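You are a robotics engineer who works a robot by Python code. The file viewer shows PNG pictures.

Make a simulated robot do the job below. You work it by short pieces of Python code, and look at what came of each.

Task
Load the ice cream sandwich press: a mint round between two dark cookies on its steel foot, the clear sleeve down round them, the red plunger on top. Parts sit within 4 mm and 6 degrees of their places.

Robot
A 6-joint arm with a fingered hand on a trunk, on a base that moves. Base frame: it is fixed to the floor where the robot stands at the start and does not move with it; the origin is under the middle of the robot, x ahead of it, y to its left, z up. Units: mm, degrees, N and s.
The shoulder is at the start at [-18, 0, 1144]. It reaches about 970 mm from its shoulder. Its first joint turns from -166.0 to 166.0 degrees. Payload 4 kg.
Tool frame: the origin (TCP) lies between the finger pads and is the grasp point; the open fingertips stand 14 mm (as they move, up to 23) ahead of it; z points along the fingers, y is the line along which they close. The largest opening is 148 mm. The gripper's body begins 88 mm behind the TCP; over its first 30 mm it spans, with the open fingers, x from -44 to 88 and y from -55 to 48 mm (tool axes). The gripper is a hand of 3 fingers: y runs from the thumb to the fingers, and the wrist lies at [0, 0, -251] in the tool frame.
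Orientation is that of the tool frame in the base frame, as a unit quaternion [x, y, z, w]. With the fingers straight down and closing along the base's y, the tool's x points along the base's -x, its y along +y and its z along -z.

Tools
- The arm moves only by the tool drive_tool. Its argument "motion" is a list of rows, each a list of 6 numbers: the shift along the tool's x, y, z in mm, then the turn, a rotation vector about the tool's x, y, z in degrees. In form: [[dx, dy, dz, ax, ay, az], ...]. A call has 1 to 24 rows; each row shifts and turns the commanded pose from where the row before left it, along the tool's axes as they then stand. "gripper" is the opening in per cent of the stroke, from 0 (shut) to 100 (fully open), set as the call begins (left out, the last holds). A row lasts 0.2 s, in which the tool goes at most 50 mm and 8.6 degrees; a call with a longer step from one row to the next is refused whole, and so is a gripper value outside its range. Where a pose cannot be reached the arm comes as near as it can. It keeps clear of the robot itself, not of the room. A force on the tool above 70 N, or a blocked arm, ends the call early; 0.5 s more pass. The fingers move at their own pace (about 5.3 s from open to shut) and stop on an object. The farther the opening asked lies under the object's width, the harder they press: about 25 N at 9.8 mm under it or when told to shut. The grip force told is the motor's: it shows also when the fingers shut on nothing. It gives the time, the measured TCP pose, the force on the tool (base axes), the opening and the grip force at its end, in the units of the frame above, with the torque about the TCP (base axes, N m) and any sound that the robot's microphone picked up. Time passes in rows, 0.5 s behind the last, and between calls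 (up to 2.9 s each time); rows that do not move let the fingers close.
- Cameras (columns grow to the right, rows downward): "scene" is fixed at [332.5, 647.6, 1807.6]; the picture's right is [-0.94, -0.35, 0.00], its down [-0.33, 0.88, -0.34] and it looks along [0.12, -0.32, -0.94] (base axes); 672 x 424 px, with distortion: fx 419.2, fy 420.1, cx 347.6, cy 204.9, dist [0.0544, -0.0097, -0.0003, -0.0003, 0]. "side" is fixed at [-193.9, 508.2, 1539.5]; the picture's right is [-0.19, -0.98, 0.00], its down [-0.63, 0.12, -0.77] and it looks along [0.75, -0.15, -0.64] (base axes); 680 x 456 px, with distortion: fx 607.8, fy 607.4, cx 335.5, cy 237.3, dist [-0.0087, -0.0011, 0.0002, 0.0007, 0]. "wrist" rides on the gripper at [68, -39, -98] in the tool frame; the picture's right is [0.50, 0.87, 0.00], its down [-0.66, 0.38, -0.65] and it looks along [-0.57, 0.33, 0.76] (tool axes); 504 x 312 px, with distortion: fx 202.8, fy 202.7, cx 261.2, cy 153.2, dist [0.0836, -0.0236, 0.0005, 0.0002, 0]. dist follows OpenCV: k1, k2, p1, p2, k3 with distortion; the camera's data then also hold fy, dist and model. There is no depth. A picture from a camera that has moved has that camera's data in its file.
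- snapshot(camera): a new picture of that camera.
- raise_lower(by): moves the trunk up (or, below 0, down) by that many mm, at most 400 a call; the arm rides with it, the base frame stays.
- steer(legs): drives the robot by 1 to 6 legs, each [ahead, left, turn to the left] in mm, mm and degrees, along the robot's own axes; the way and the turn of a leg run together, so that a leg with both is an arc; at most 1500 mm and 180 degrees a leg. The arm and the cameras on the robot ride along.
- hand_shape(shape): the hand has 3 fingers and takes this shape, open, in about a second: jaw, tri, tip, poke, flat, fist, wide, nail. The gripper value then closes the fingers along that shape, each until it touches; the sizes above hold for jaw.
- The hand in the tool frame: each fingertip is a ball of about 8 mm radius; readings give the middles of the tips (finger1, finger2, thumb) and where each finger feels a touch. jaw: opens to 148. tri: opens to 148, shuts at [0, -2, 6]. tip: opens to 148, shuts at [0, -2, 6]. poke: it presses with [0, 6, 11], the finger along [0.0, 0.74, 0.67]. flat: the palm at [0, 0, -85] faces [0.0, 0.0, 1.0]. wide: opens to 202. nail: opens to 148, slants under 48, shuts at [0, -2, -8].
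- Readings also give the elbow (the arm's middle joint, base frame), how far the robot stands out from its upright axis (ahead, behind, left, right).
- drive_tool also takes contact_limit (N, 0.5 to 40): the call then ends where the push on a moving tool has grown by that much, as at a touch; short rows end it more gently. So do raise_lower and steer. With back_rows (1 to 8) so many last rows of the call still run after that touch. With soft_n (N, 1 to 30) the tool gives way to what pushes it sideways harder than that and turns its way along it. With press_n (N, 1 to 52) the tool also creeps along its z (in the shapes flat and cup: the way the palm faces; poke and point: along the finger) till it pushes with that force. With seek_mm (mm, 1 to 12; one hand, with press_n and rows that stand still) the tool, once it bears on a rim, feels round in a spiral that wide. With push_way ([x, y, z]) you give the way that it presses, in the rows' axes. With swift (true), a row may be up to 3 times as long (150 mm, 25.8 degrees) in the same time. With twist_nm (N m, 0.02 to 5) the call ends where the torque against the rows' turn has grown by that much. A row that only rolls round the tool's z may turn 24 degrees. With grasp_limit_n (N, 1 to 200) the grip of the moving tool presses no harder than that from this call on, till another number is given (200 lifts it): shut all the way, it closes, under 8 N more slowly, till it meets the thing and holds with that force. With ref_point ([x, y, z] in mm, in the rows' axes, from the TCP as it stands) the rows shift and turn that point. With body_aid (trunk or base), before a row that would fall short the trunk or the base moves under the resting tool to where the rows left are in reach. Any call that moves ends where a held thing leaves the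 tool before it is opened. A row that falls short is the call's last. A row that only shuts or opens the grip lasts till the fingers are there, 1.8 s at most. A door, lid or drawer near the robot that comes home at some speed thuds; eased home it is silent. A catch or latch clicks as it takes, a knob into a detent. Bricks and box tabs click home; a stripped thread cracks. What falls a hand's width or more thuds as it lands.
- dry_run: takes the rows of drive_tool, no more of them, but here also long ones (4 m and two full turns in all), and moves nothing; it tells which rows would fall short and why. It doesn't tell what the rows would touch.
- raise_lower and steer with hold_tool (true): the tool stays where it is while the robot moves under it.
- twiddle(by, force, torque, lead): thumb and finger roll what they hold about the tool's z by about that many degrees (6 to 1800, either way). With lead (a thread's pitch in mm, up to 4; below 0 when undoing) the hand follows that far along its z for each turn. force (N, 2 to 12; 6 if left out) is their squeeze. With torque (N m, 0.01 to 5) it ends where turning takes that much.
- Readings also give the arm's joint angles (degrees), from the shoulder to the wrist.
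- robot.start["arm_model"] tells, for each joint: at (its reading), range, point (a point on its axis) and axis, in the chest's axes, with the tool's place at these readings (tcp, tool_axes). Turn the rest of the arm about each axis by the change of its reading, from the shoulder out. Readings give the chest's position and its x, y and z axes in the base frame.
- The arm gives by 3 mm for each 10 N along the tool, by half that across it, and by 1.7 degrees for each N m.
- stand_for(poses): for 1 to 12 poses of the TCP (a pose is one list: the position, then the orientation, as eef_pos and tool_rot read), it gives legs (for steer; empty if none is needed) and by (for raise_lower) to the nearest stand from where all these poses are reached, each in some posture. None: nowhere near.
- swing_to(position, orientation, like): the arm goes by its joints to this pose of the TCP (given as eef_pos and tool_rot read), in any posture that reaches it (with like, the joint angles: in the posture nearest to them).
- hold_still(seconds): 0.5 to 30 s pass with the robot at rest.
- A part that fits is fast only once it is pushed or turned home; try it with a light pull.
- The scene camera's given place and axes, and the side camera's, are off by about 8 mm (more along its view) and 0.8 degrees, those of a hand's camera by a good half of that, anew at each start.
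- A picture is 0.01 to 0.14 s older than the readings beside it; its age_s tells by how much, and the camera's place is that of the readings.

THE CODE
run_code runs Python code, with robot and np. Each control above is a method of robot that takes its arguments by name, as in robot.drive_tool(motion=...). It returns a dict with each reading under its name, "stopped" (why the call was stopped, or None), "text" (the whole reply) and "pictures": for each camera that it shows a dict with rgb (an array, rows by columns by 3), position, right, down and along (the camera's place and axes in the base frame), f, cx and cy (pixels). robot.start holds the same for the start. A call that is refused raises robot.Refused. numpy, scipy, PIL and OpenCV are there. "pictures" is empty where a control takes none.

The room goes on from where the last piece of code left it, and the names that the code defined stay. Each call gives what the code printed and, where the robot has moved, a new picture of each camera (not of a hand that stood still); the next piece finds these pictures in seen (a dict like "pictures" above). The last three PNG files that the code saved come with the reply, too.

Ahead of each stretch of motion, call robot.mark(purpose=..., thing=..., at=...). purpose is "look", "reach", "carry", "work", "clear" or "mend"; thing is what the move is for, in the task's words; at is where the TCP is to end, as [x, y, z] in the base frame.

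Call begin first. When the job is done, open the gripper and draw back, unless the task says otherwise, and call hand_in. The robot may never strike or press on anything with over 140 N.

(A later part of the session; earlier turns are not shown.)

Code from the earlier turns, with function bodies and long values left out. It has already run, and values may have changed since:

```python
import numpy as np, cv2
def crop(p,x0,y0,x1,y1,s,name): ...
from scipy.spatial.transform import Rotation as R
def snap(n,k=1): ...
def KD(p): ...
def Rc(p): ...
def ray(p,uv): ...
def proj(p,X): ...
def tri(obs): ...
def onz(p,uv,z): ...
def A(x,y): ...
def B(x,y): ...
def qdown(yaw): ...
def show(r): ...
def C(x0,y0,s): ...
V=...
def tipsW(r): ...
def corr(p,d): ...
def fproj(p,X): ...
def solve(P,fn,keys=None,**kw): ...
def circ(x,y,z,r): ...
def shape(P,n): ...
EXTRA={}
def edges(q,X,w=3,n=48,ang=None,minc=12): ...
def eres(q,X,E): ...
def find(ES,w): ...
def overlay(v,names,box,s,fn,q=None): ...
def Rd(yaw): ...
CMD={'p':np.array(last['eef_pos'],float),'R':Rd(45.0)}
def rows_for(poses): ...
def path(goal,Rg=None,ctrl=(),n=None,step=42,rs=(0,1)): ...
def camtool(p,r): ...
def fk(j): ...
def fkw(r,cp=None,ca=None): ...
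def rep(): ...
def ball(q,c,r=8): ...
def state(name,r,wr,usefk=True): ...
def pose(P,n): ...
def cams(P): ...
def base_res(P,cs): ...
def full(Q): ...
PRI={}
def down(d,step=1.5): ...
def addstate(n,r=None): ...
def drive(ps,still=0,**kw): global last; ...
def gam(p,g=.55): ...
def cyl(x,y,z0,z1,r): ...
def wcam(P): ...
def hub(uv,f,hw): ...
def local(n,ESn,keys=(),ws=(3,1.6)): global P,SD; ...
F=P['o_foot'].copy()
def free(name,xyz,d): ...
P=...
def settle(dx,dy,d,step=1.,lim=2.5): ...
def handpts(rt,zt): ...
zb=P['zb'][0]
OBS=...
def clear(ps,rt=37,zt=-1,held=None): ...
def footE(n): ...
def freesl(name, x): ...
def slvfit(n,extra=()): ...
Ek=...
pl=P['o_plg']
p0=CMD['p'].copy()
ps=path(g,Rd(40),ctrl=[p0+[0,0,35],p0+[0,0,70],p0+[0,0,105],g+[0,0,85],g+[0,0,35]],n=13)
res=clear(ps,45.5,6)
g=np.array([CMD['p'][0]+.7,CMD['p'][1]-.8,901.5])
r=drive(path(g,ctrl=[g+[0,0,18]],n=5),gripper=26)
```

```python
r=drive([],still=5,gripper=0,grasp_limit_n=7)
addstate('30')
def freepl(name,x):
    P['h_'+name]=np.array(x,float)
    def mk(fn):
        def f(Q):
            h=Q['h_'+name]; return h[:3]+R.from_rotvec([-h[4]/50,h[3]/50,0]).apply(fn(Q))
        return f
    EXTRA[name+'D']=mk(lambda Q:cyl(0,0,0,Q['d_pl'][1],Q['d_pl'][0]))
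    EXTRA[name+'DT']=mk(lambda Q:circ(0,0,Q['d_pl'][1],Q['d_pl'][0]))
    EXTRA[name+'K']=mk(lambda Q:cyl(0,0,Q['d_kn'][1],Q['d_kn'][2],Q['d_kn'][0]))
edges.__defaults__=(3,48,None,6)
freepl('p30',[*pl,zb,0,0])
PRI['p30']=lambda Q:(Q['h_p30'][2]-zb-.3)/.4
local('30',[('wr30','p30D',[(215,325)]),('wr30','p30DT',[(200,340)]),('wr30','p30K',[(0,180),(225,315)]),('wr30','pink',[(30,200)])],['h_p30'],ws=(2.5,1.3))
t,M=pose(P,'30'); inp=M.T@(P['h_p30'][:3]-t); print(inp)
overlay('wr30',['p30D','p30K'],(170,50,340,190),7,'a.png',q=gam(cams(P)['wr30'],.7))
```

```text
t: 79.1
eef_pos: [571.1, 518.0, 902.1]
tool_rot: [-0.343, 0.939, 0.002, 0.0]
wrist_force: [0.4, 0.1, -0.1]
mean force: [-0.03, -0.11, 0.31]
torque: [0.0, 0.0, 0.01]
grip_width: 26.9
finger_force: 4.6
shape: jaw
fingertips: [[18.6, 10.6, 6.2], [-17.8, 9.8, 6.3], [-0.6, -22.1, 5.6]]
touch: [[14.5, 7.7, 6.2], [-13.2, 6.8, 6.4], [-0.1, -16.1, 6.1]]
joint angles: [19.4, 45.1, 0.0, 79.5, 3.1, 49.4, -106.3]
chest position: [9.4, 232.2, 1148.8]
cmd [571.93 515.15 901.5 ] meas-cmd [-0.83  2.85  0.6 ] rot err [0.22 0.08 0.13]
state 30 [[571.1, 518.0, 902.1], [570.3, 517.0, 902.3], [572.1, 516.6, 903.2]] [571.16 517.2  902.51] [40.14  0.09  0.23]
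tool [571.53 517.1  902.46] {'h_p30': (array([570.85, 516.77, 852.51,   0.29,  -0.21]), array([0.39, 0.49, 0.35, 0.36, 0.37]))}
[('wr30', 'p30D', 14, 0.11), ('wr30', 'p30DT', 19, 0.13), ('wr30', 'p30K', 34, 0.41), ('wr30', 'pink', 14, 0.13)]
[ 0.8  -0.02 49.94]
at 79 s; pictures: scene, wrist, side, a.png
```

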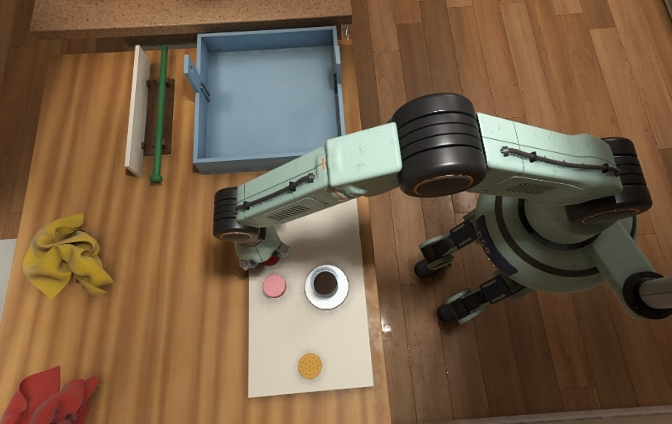

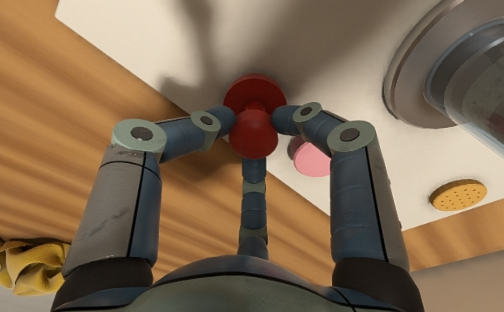

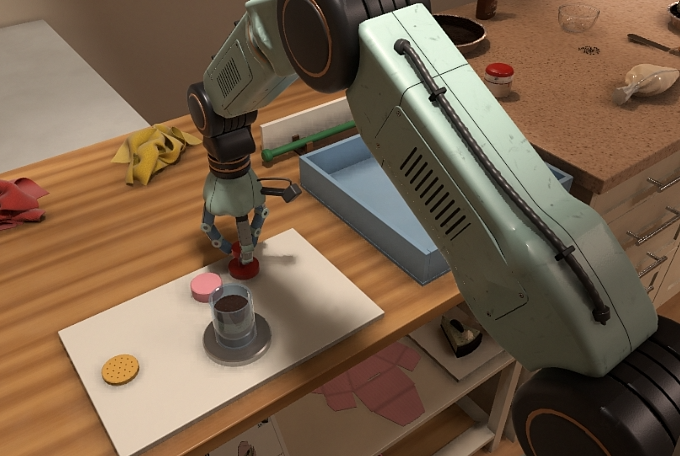

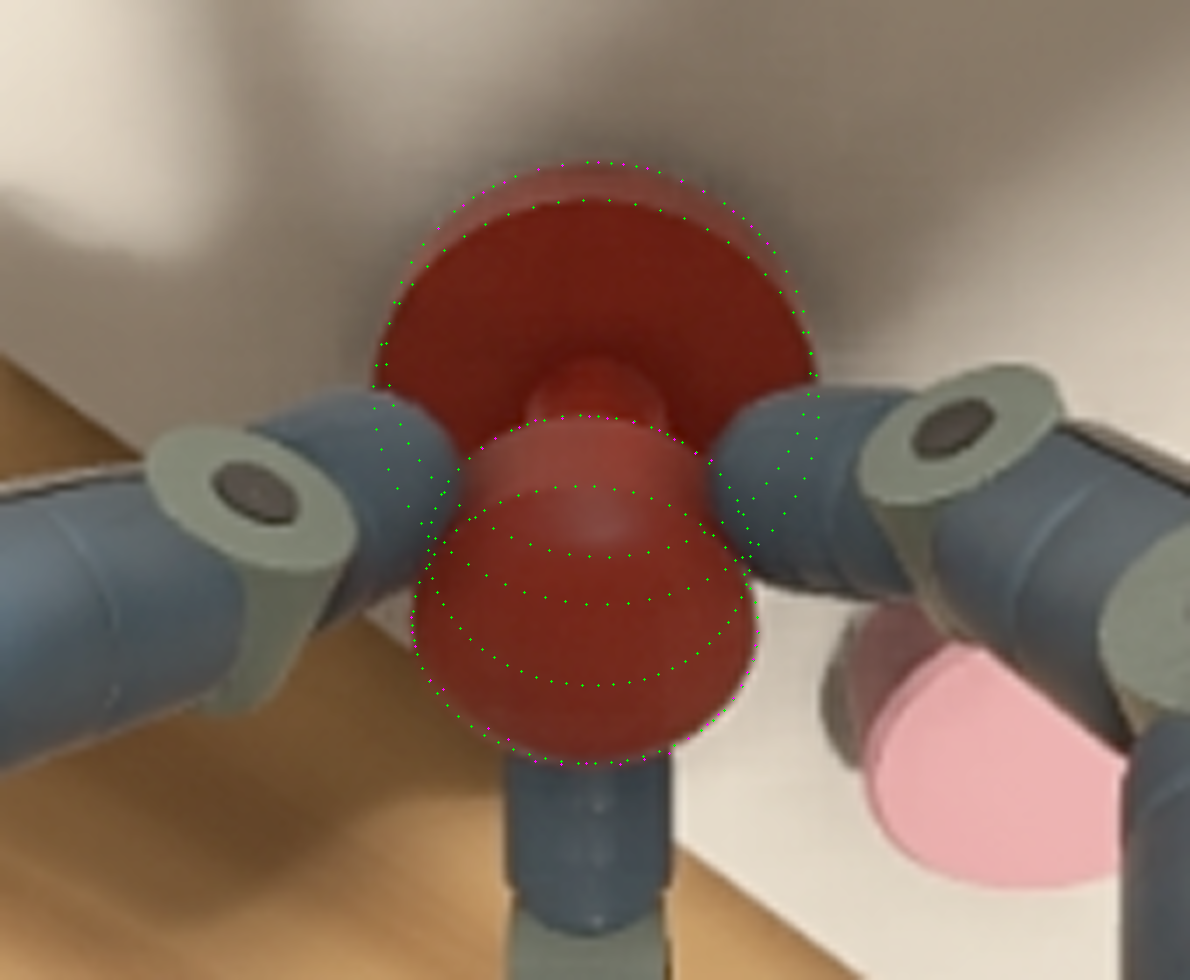

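```python
del OBS['plg'],OBS['knob']
p0=CMD['p'].copy(); g=np.array([422.3,539.,992.5])
ps=path(g,ctrl=[p0+[0,0,60],p0+[0,0,130],g+[0,0,42],g+[0,0,20]],n=13)
res=clear(ps,21,6,held=(25,50)); print(np.array([p for p,_ in ps]))
robot.mark(purpose="carry",thing="red plunger",at=[g[0],g[1],971.5])
r=drive(ps,still=1)
addstate('31')
def plfit(n):
    t,M=pose(P,n); s='p'+n; freepl(s,[*(t+M@inp),0,0]); w='wr'+n; d='sd'+n
    local(n,[(w,s+'D',[(205,335)]),(w,s+'K',[(225,315),(140,190),(350,40)]),(w,'s27To',[(205,335)]),(w,'bF',[(240,290)]),(w,'yelc',[(20,200)]),(d,s+'D',[(340,200)])],['h_'+s],ws=(2,1.3))
    h=P['h_s27']; print('sleeve top',h[:2]+h[3:])
plfit('31')
overlay('wr31',['p31D','p31K','s27To','bF','yelc'],(170,0,350,200),6,'a.png',q=gam(cams(P)['wr31'],.7))
overlay('sd31',['p31D','s27To'],(170,240,290,375),8,'b.png')
```

```text
{'pink': np.float64(24.9), 'stack': np.float64(2.5)}
[[ 571.91  515.15  909.43]
 [ 571.51  515.21  922.06]
 [ 569.59  515.52  938.88]
 [ 563.96  516.42  958.6 ]
 [ 552.32  518.27  978.64]
 [ 534.36  521.14  995.74]
 [ 512.21  524.67 1008.03]
 [ 488.59  528.43 1015.33]
 [ 465.75  532.07 1018.05]
 [ 445.53  535.3  1016.5 ]
 [ 430.04  537.77 1010.43]
 [ 422.95  538.9  1000.38]
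 [ 422.3   539.    992.5 ]]
t: 82.2
eef_pos: [423.5, 540.0, 994.4]
tool_rot: [-0.343, 0.939, 0.002, 0.0]
wrist_force: [-0.2, 0.1, 0.1]
torque: [0.02, 0.02, -0.02]
grip_width: 28.5
finger_force: 4.9
shape: jaw
fingertips: [[18.6, 10.6, 6.2], [-18.1, 11.7, 5.4], [0.1, -20.7, 5.9]]
touch: [[14.3, 8.2, 6.0], [-12.8, 7.7, 5.4], [-0.2, -16.4, 6.2]]
joint angles: [9.4, 22.0, 0.0, 105.4, 1.7, 46.2, -95.6]
chest position: [9.3, 232.2, 1148.8]
cmd [422.3 539.  992.5] meas-cmd [1.2 1.  1.9] rot err [0.22 0.08 0.13]
state 31 [[423.5, 540.0, 994.4], [425.0, 539.3, 993.7], [424.5, 540.0, 994.3]] [424.33 539.75 994.13] [40.17  0.05  0.26]
tool [423.79 540.19 994.14] {'h_p31': (array([423.44, 539.87, 944.29,  -0.18,  -0.21]), array([0.43, 0.25, 0.53, 0.4 , 0.4 ]))}
[('wr31', 'p31D', 15, 0.13), ('wr31', 'p31K', 26, 0.24), ('wr31', 's27To', 12, 0.71), ('wr31', 'bF', 6, 0.69), ('wr31', 'yelc', 24, 0.19), ('sd31', 'p31D', 26, 0.28)]
sleeve top [422.32 539.34]
at 82 s; pictures: scene, wrist, side, a.png, b.png
```

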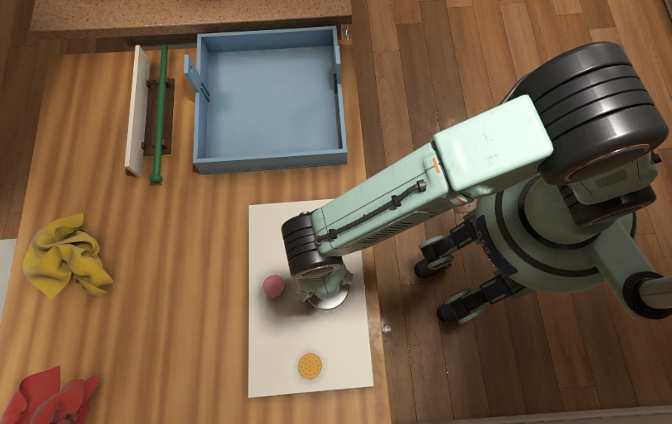

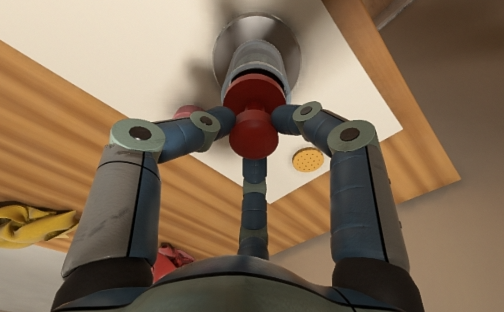

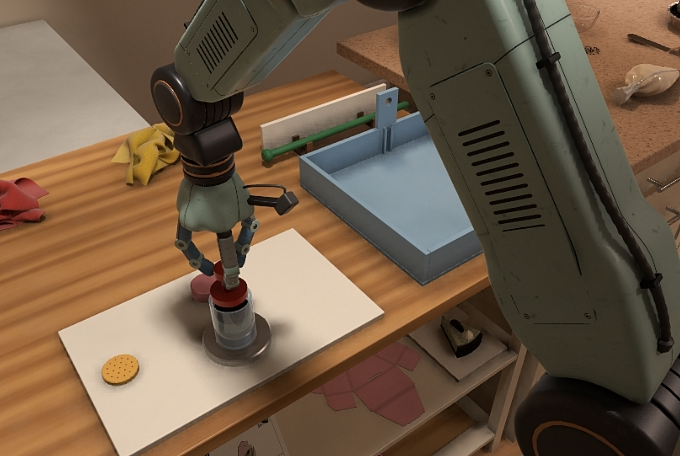

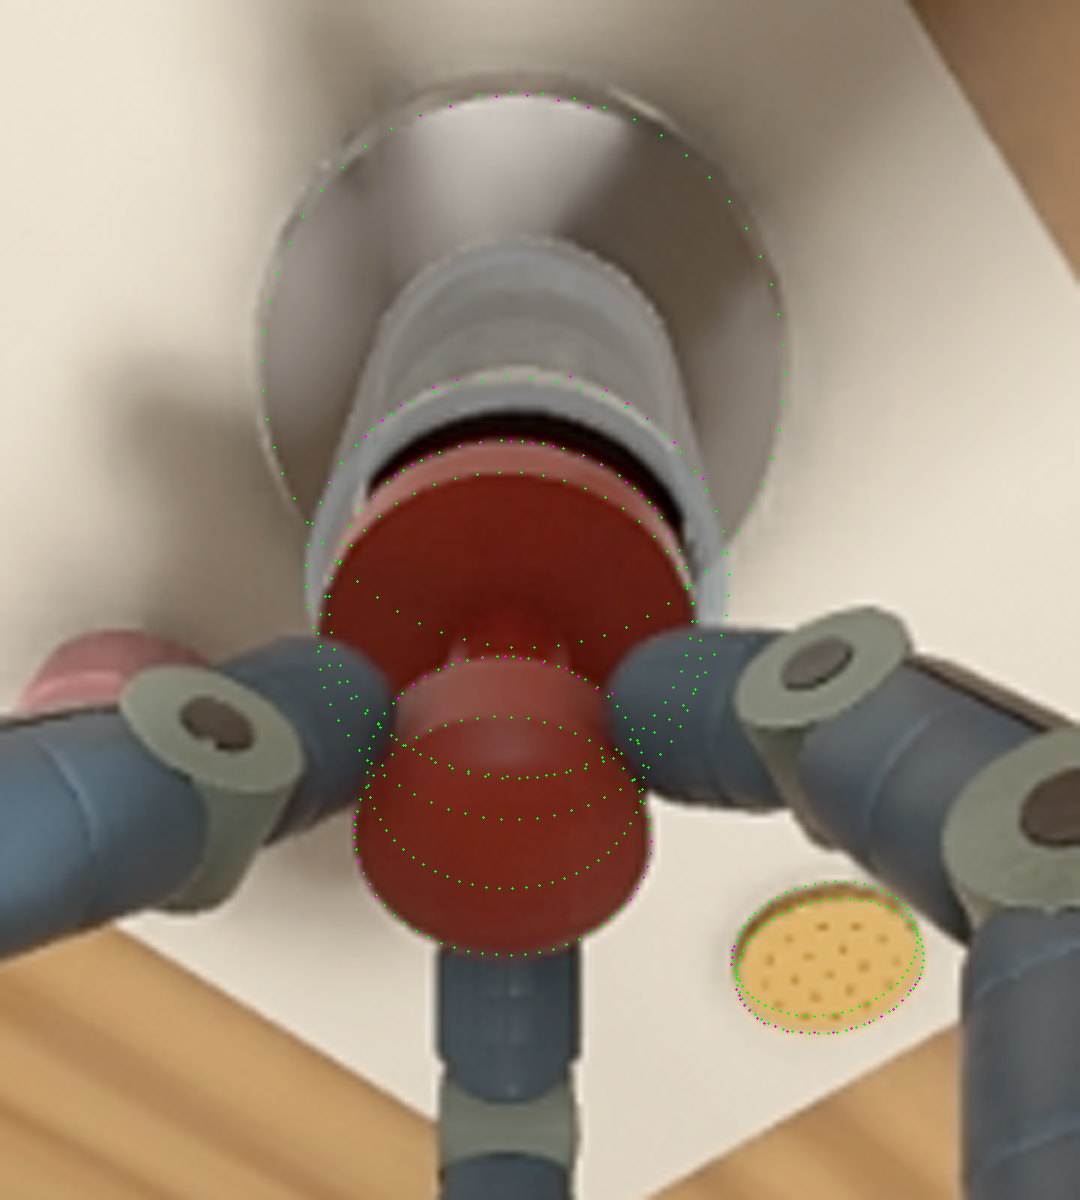

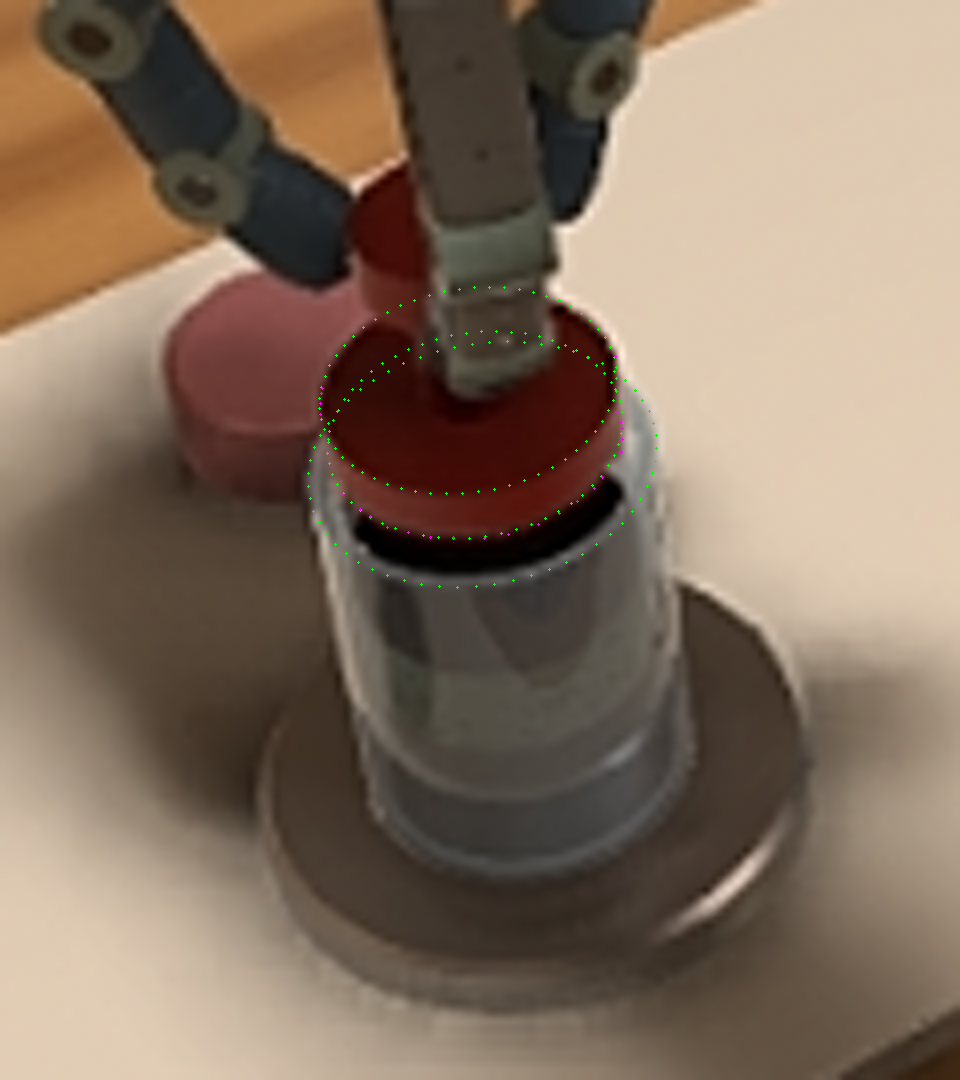

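```python
r=settle(-.6,-.5,26,step=2,lim=2.5)
addstate('32')
t,M=pose(P,'32'); print('plunger bottom',t+M@inp)
freepl('p32',[*(t+M@inp),0,0])
overlay('wr32',['p32D','p32K','s27To','bF'],(170,0,350,200),5,'a.png',q=gam(cams(P)['wr32'],.7))
overlay('sd32',['p32DT','s27To'],(170,240,290,375),8,'b.png')
```

```text
t: 85.2
eef_pos: [422.2, 538.6, 972.0]
tool_rot: [-0.343, 0.939, 0.002, 0.0]
wrist_force: [0.7, 0.3, 0.4]
torque: [0.0, 0.01, 0.02]
grip_width: 29.0
finger_force: 5.2
shape: jaw
fingertips: [[18.6, 10.6, 6.2], [-18.3, 9.5, 5.3], [0.1, -20.9, 4.8]]
touch: [[14.6, 6.9, 6.1], [-12.9, 7.0, 4.9], [-0.2, -15.8, 4.5]]
joint angles: [9.4, 23.9, 0.0, 106.6, 1.9, 43.1, -95.7]
chest position: [9.3, 232.2, 1148.8]
stopped in row 13: the force on the tool changed by as much as was asked; the commanded pose now lies on the row's line, as far along as the tool got
cmd [421.7 538.5 966.5] meas-cmd [0.5 0.1 5.5] rot err [0.22 0.08 0.13]
state 32 [[422.2, 538.6, 972.0], [422.9, 537.9, 971.8], [423.2, 539.0, 972.5]] [422.76 538.48 972.1 ] [40.13  0.05  0.25]
plunger bottom [422.12 538.16 922.16]
at 85 s; pictures: scene, wrist, side, a.png, b.png
```

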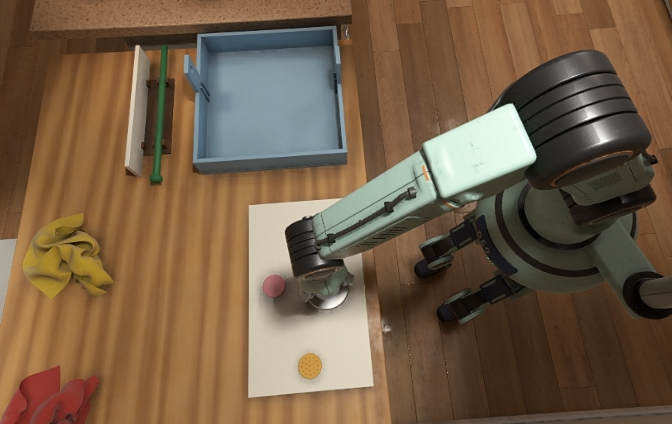

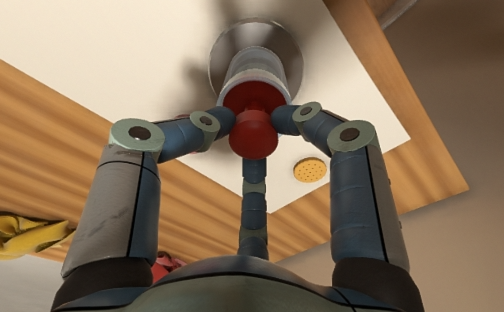

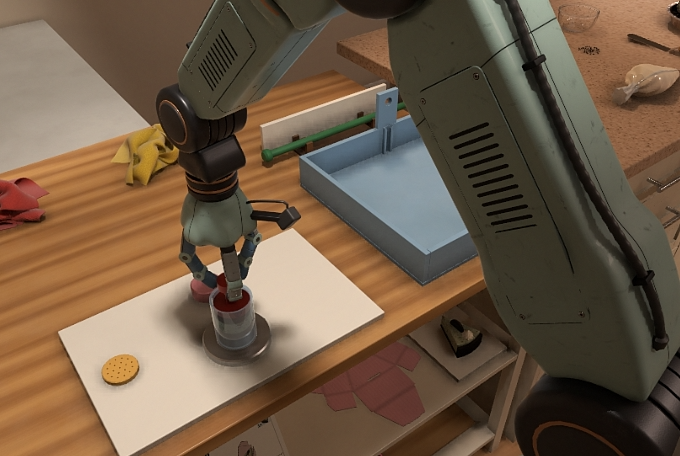

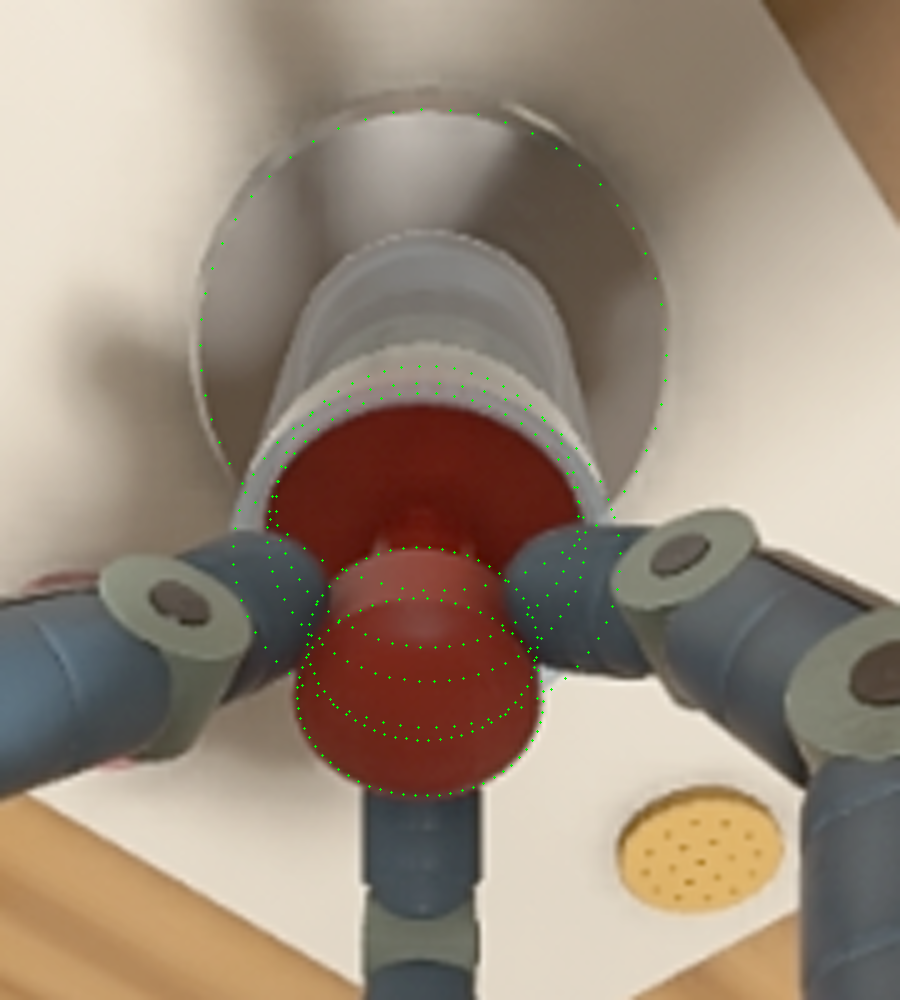

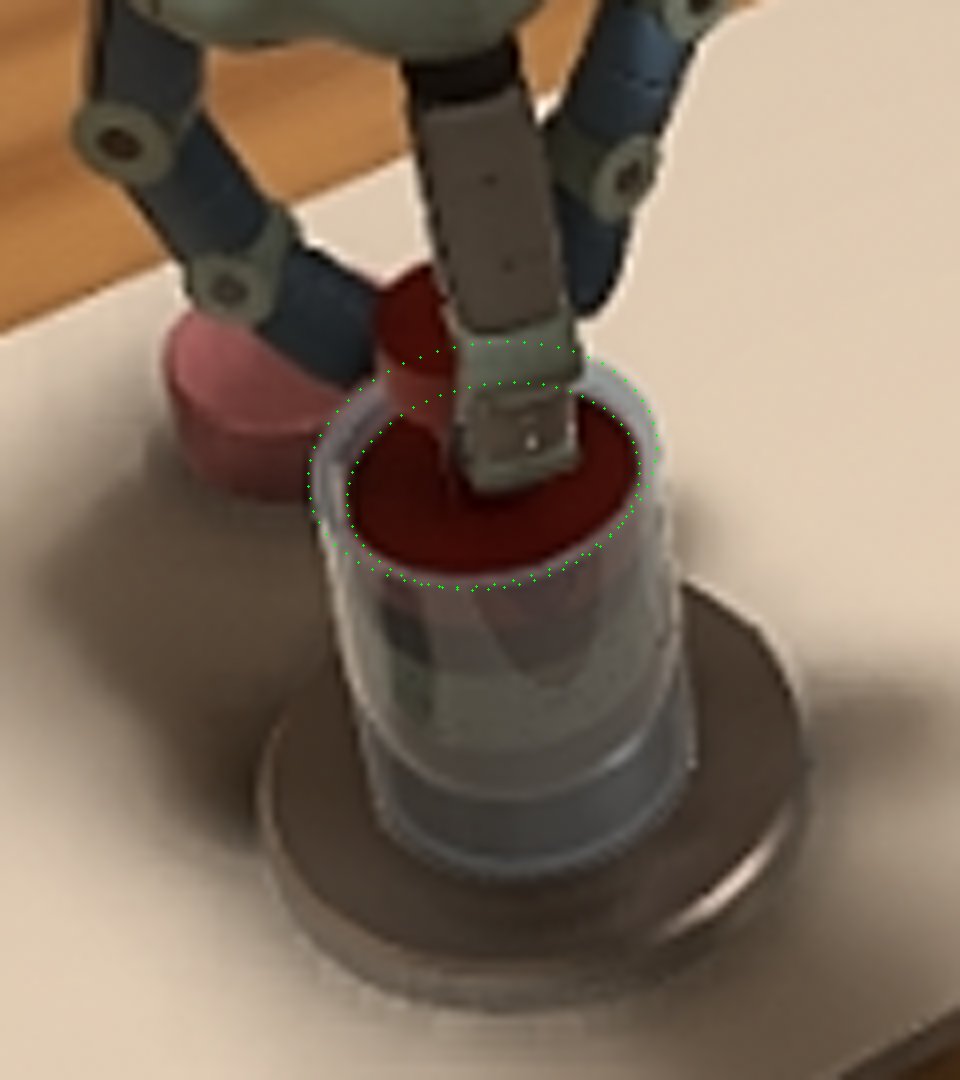

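```python
OBS['knob']=(*F,16,978)
p0=CMD['p'].copy(); g=np.array([440,400,1090.])
ps=path(g,ctrl=[p0+[0,0,50],p0+[0,0,115]],n=10); res=clear(ps,30,6)
assert res['knob']>3
robot.mark(purpose="clear",thing="red plunger",at=[float(x) for x in g])
r=drive([(p0,CMD['R'])]*4+ps,gripper=100)
addstate('33'); V['sc33']=('scene',snap('scene',5))
freepl('p33',P['h_p32']); freesl('s33',P['h_s27'])
local('33',[('sd33','p33K',[(150,220),(320,30)]),('wr33','p33K',None),('sd33','s33Bo',[(350,175)]),('sd33','s33To',[(170,230),(300,20)]),('wr33','s33Bo',[(205,345)]),('wr33','bF',[(200,340)]),('sc33','p33DT',None)],['h_p33','h_s33'],ws=(2,1.3))
print(P['o_foot'])
crop(V['sd33'][1],90,250,300,400,6,'a.png'); overlay('sc33',['p33DT','s33To','pink','yelc','bF'],(250,250,370,390),8,'b.png'); overlay('wr33',['p33K','s33To','s33Bo','bF'],(170,0,400,220),5,'c.png')
```

```text
{'stack': np.float64(19.8), 'knob': np.float64(4.3)}
t: 89.9
eef_pos: [441.8, 401.5, 1090.2]
tool_rot: [-0.343, 0.939, 0.003, 0.001]
wrist_force: [0.0, 0.7, -0.5]
torque: [0.01, -0.02, 0.02]
grip_width: 147.3
finger_force: 0.1
shape: jaw
fingertips: [[70.6, 40.5, 5.5], [-71.1, 41.4, 6.4], [-0.4, -81.6, 5.8]]
joint angles: [27.1, 8.1, 0.0, 109.3, 3.9, 56.9, -114.1]
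chest position: [9.3, 232.1, 1148.8]
cmd [ 440.  400. 1090.] meas-cmd [1.8 1.5 0.2] rot err [0.36 0.01 0.13]
state 33 [[441.8, 401.5, 1090.2], [440.8, 398.3, 1092.2], [441.9, 399.9, 1091.4]] [ 441.5   399.92 1091.26] [40.16  0.06  0.39]
tool [ 442.21  400.35 1091.16] {'h_p33': (array([422.08, 537.95, 922.84,   1.57,   0.05]), array([0.49, 0.48, 0.83, 1.02, 0.69])), 'h_s33': (array([420.2 , 538.85, 869.84,  -5.  ,  -0.14]), array([1.19, 0.43, 1.39, 2.08, 0.6 ]))}
[('sd33', 'p33K', 20, 0.35), ('wr33', 'p33K', 46, 0.24), ('sd33', 's33Bo', 16, 0.42), ('sd33', 's33To', 17, 0.38), ('wr33', 's33Bo', 6, 0.33), ('wr33', 'bF', 11, 0.77), ('sc33', 'p33DT', 43, 0.25)]
[421.98 538.66]
at 90 s; pictures: scene, wrist, side, a.png, b.png, c.png
```

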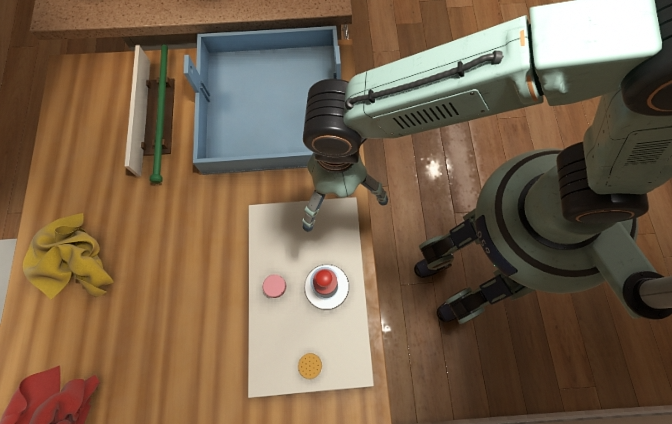

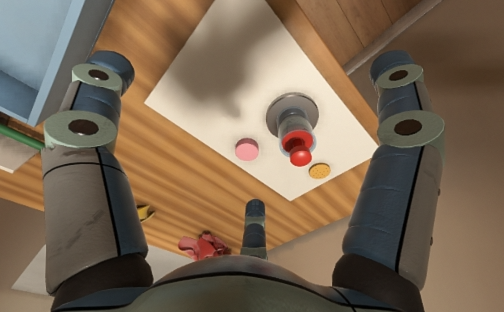

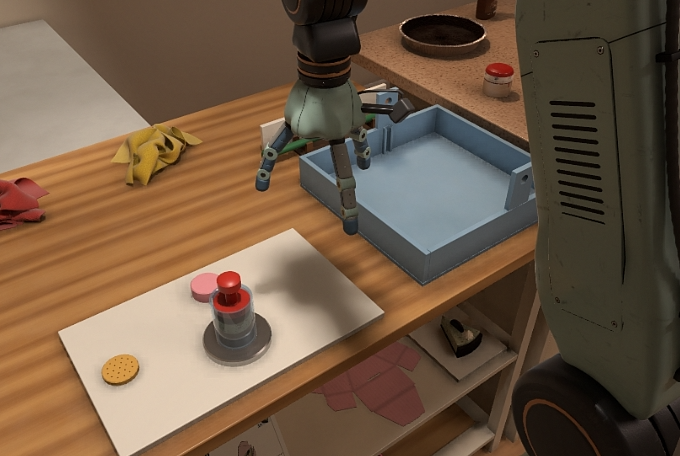

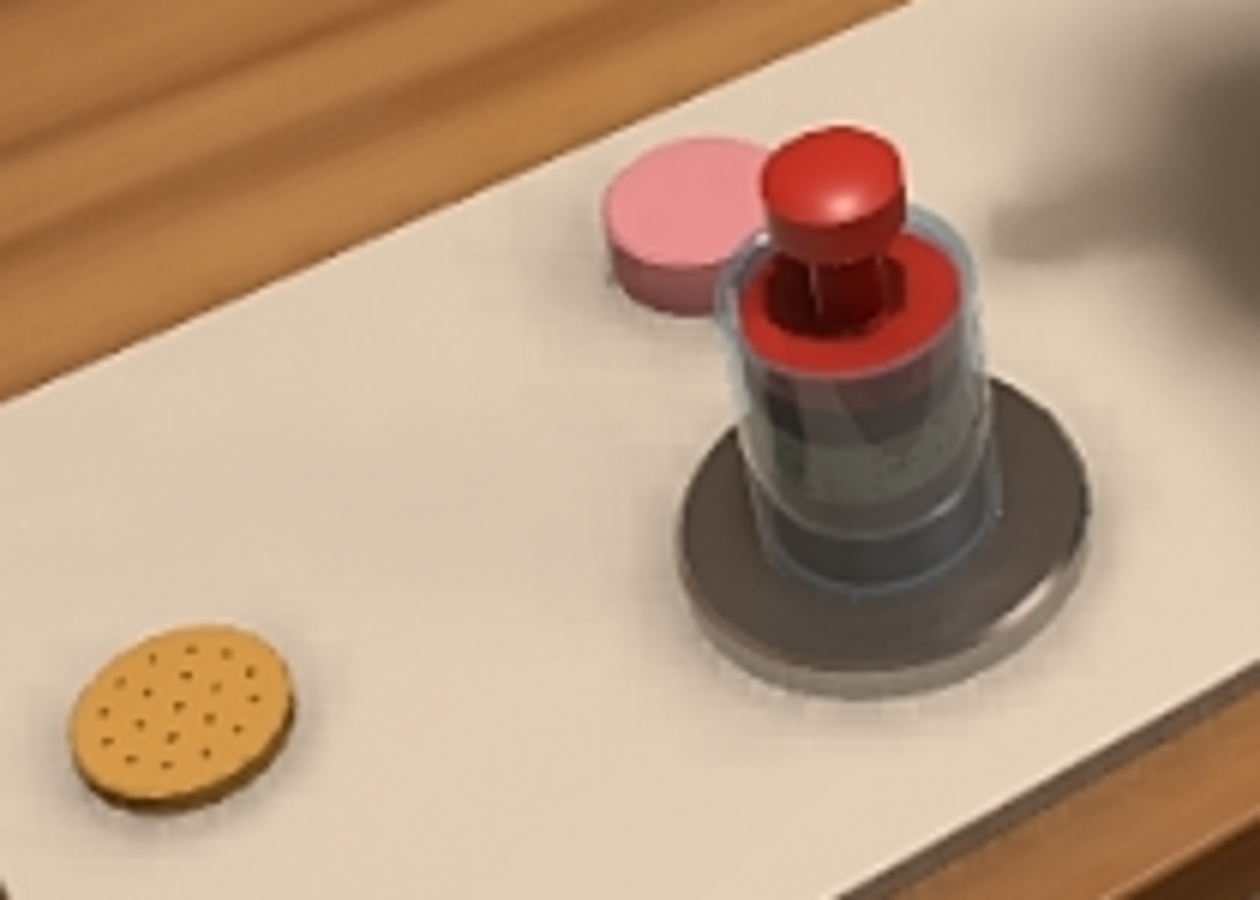

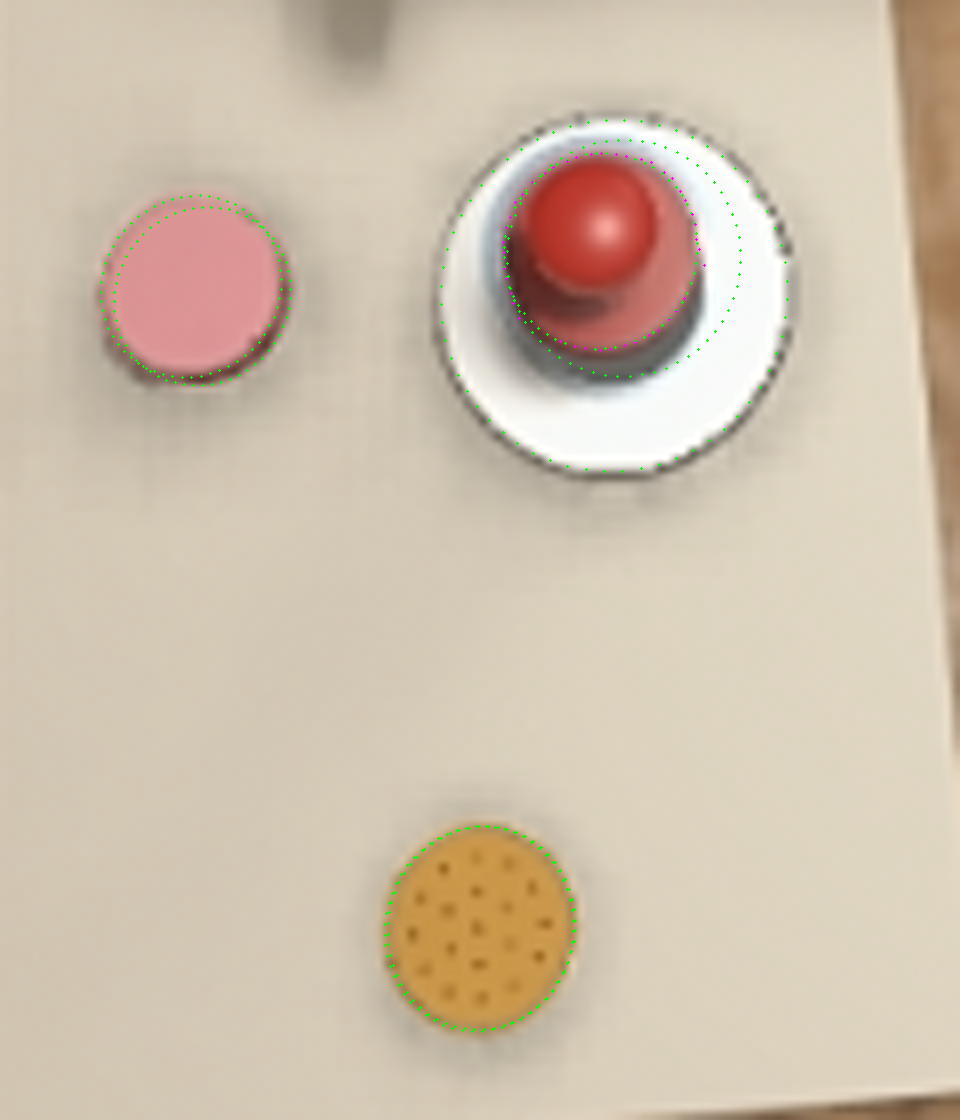

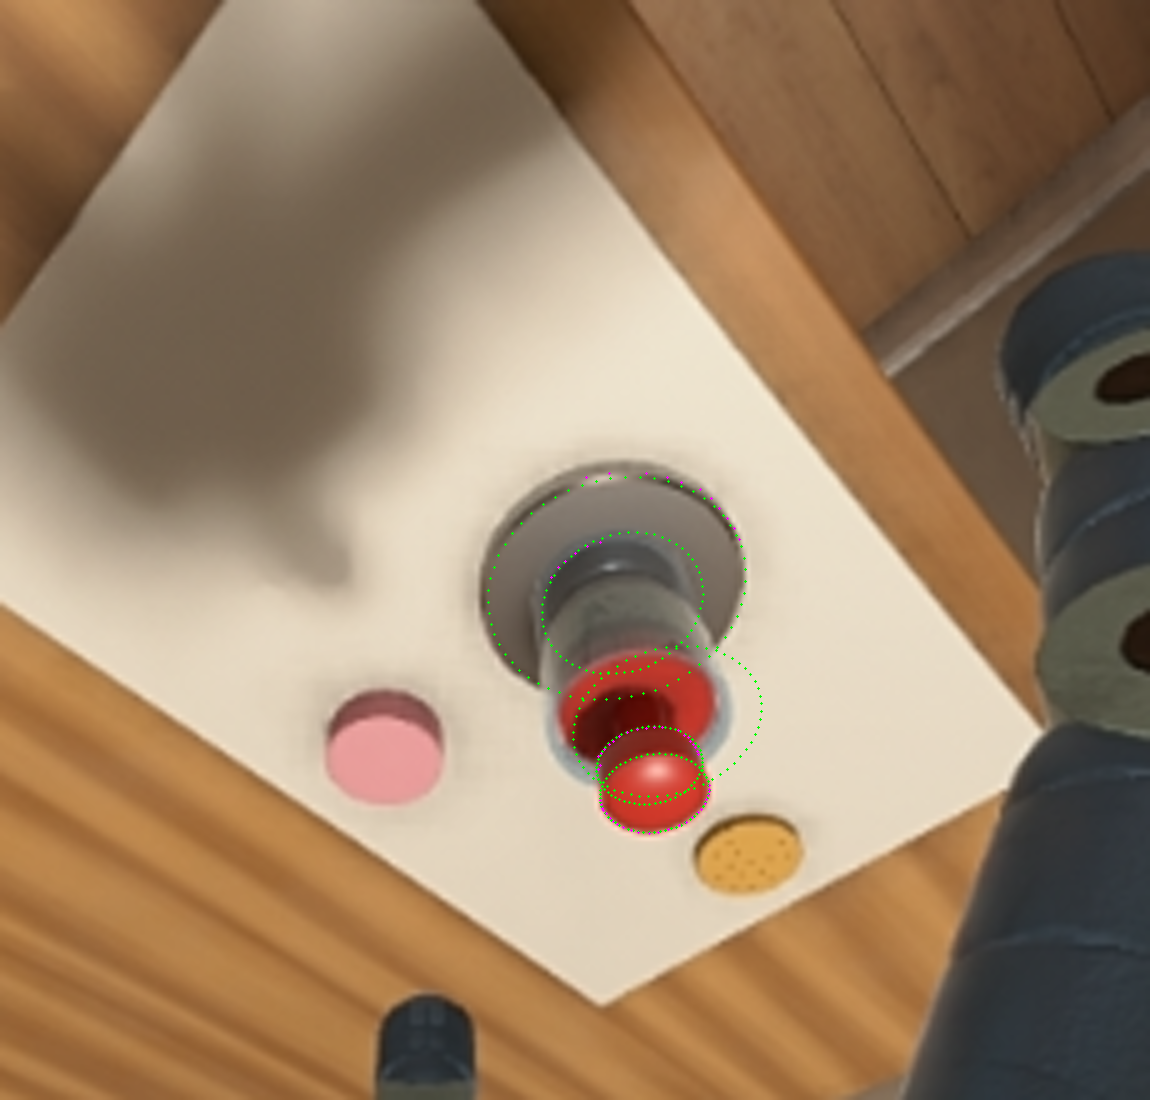

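```python
P['s_33']=np.zeros(6)
local('33',[('wr33','pink',None),('wr33','yelc',None),('wr33','base',[(140,30)]),('sd33','p33K',[(150,220),(320,30)]),('wr33','p33K',None),('sc33','p33DT',None)],['h_p33'],ws=(2,1.3))
overlay('sd33',['s27To','s27Bo'],(185,260,285,375),8,'a.png'); overlay('sc33',['s27To'],(295,255,360,320),12,'b.png'); overlay('wr33',['s27To','s27Bo'],(250,80,340,180),9,'c.png')
```

```text
tool [ 440.92  400.33 1091.07] {'h_p33': (array([422.39, 537.96, 922.85,  -0.42,  -0.01]), array([0.48, 0.47, 0.53, 0.71, 0.67]))}
[('wr33', 'pink', 48, 0.15), ('wr33', 'yelc', 48, 0.14), ('wr33', 'base', 33, 0.39), ('sd33', 'p33K', 20, 0.2), ('wr33', 'p33K', 47, 0.26), ('sc33', 'p33DT', 43, 0.24)]
at 90 s; pictures: a.png, b.png, c.png
```

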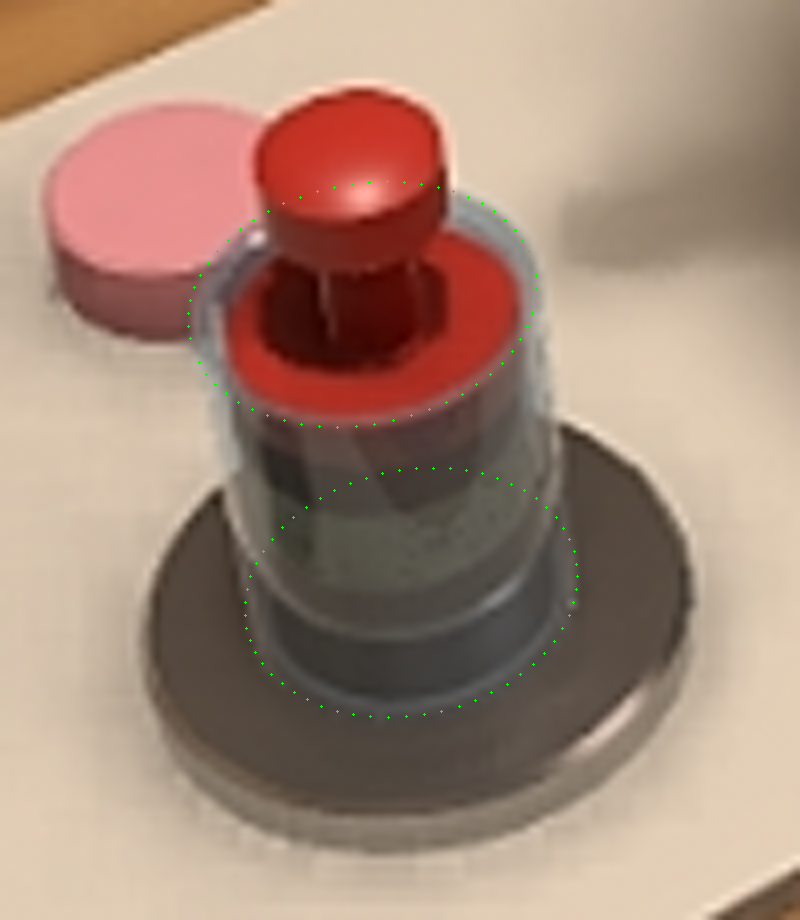

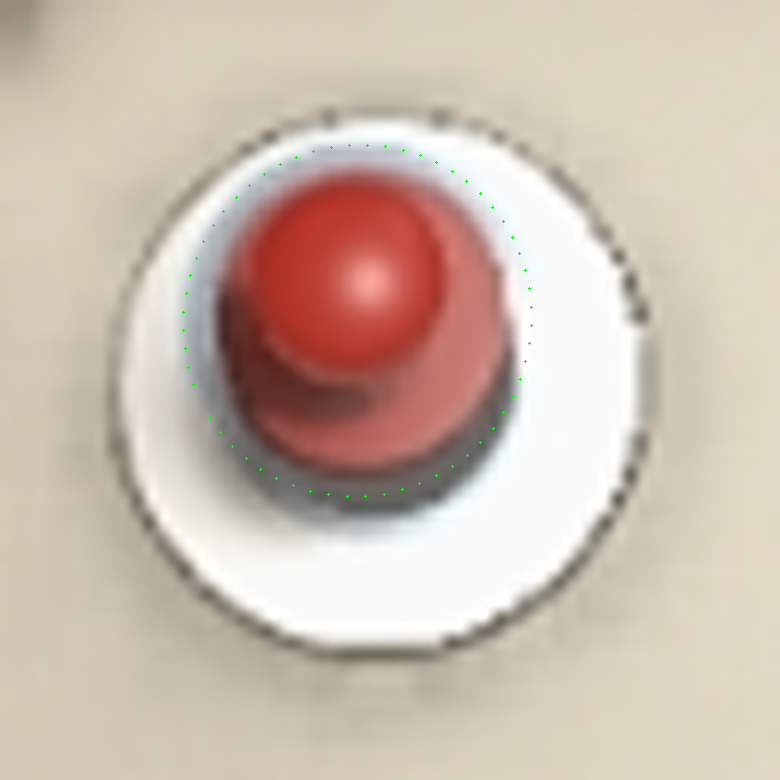

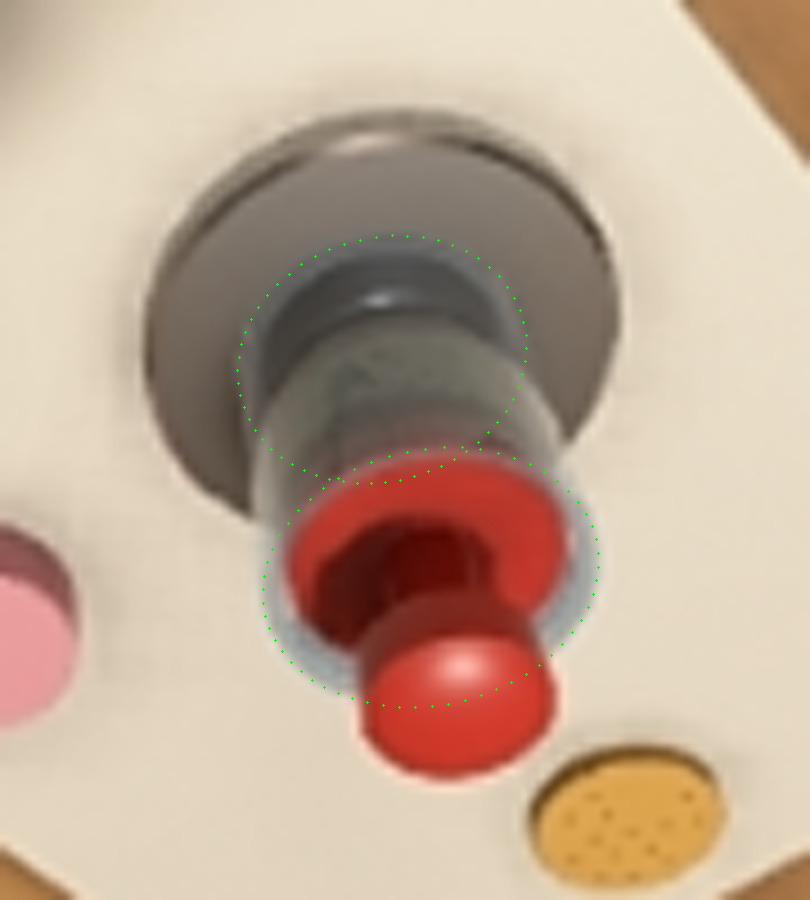

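Request:
hand_in()

```text
Handed in.
```

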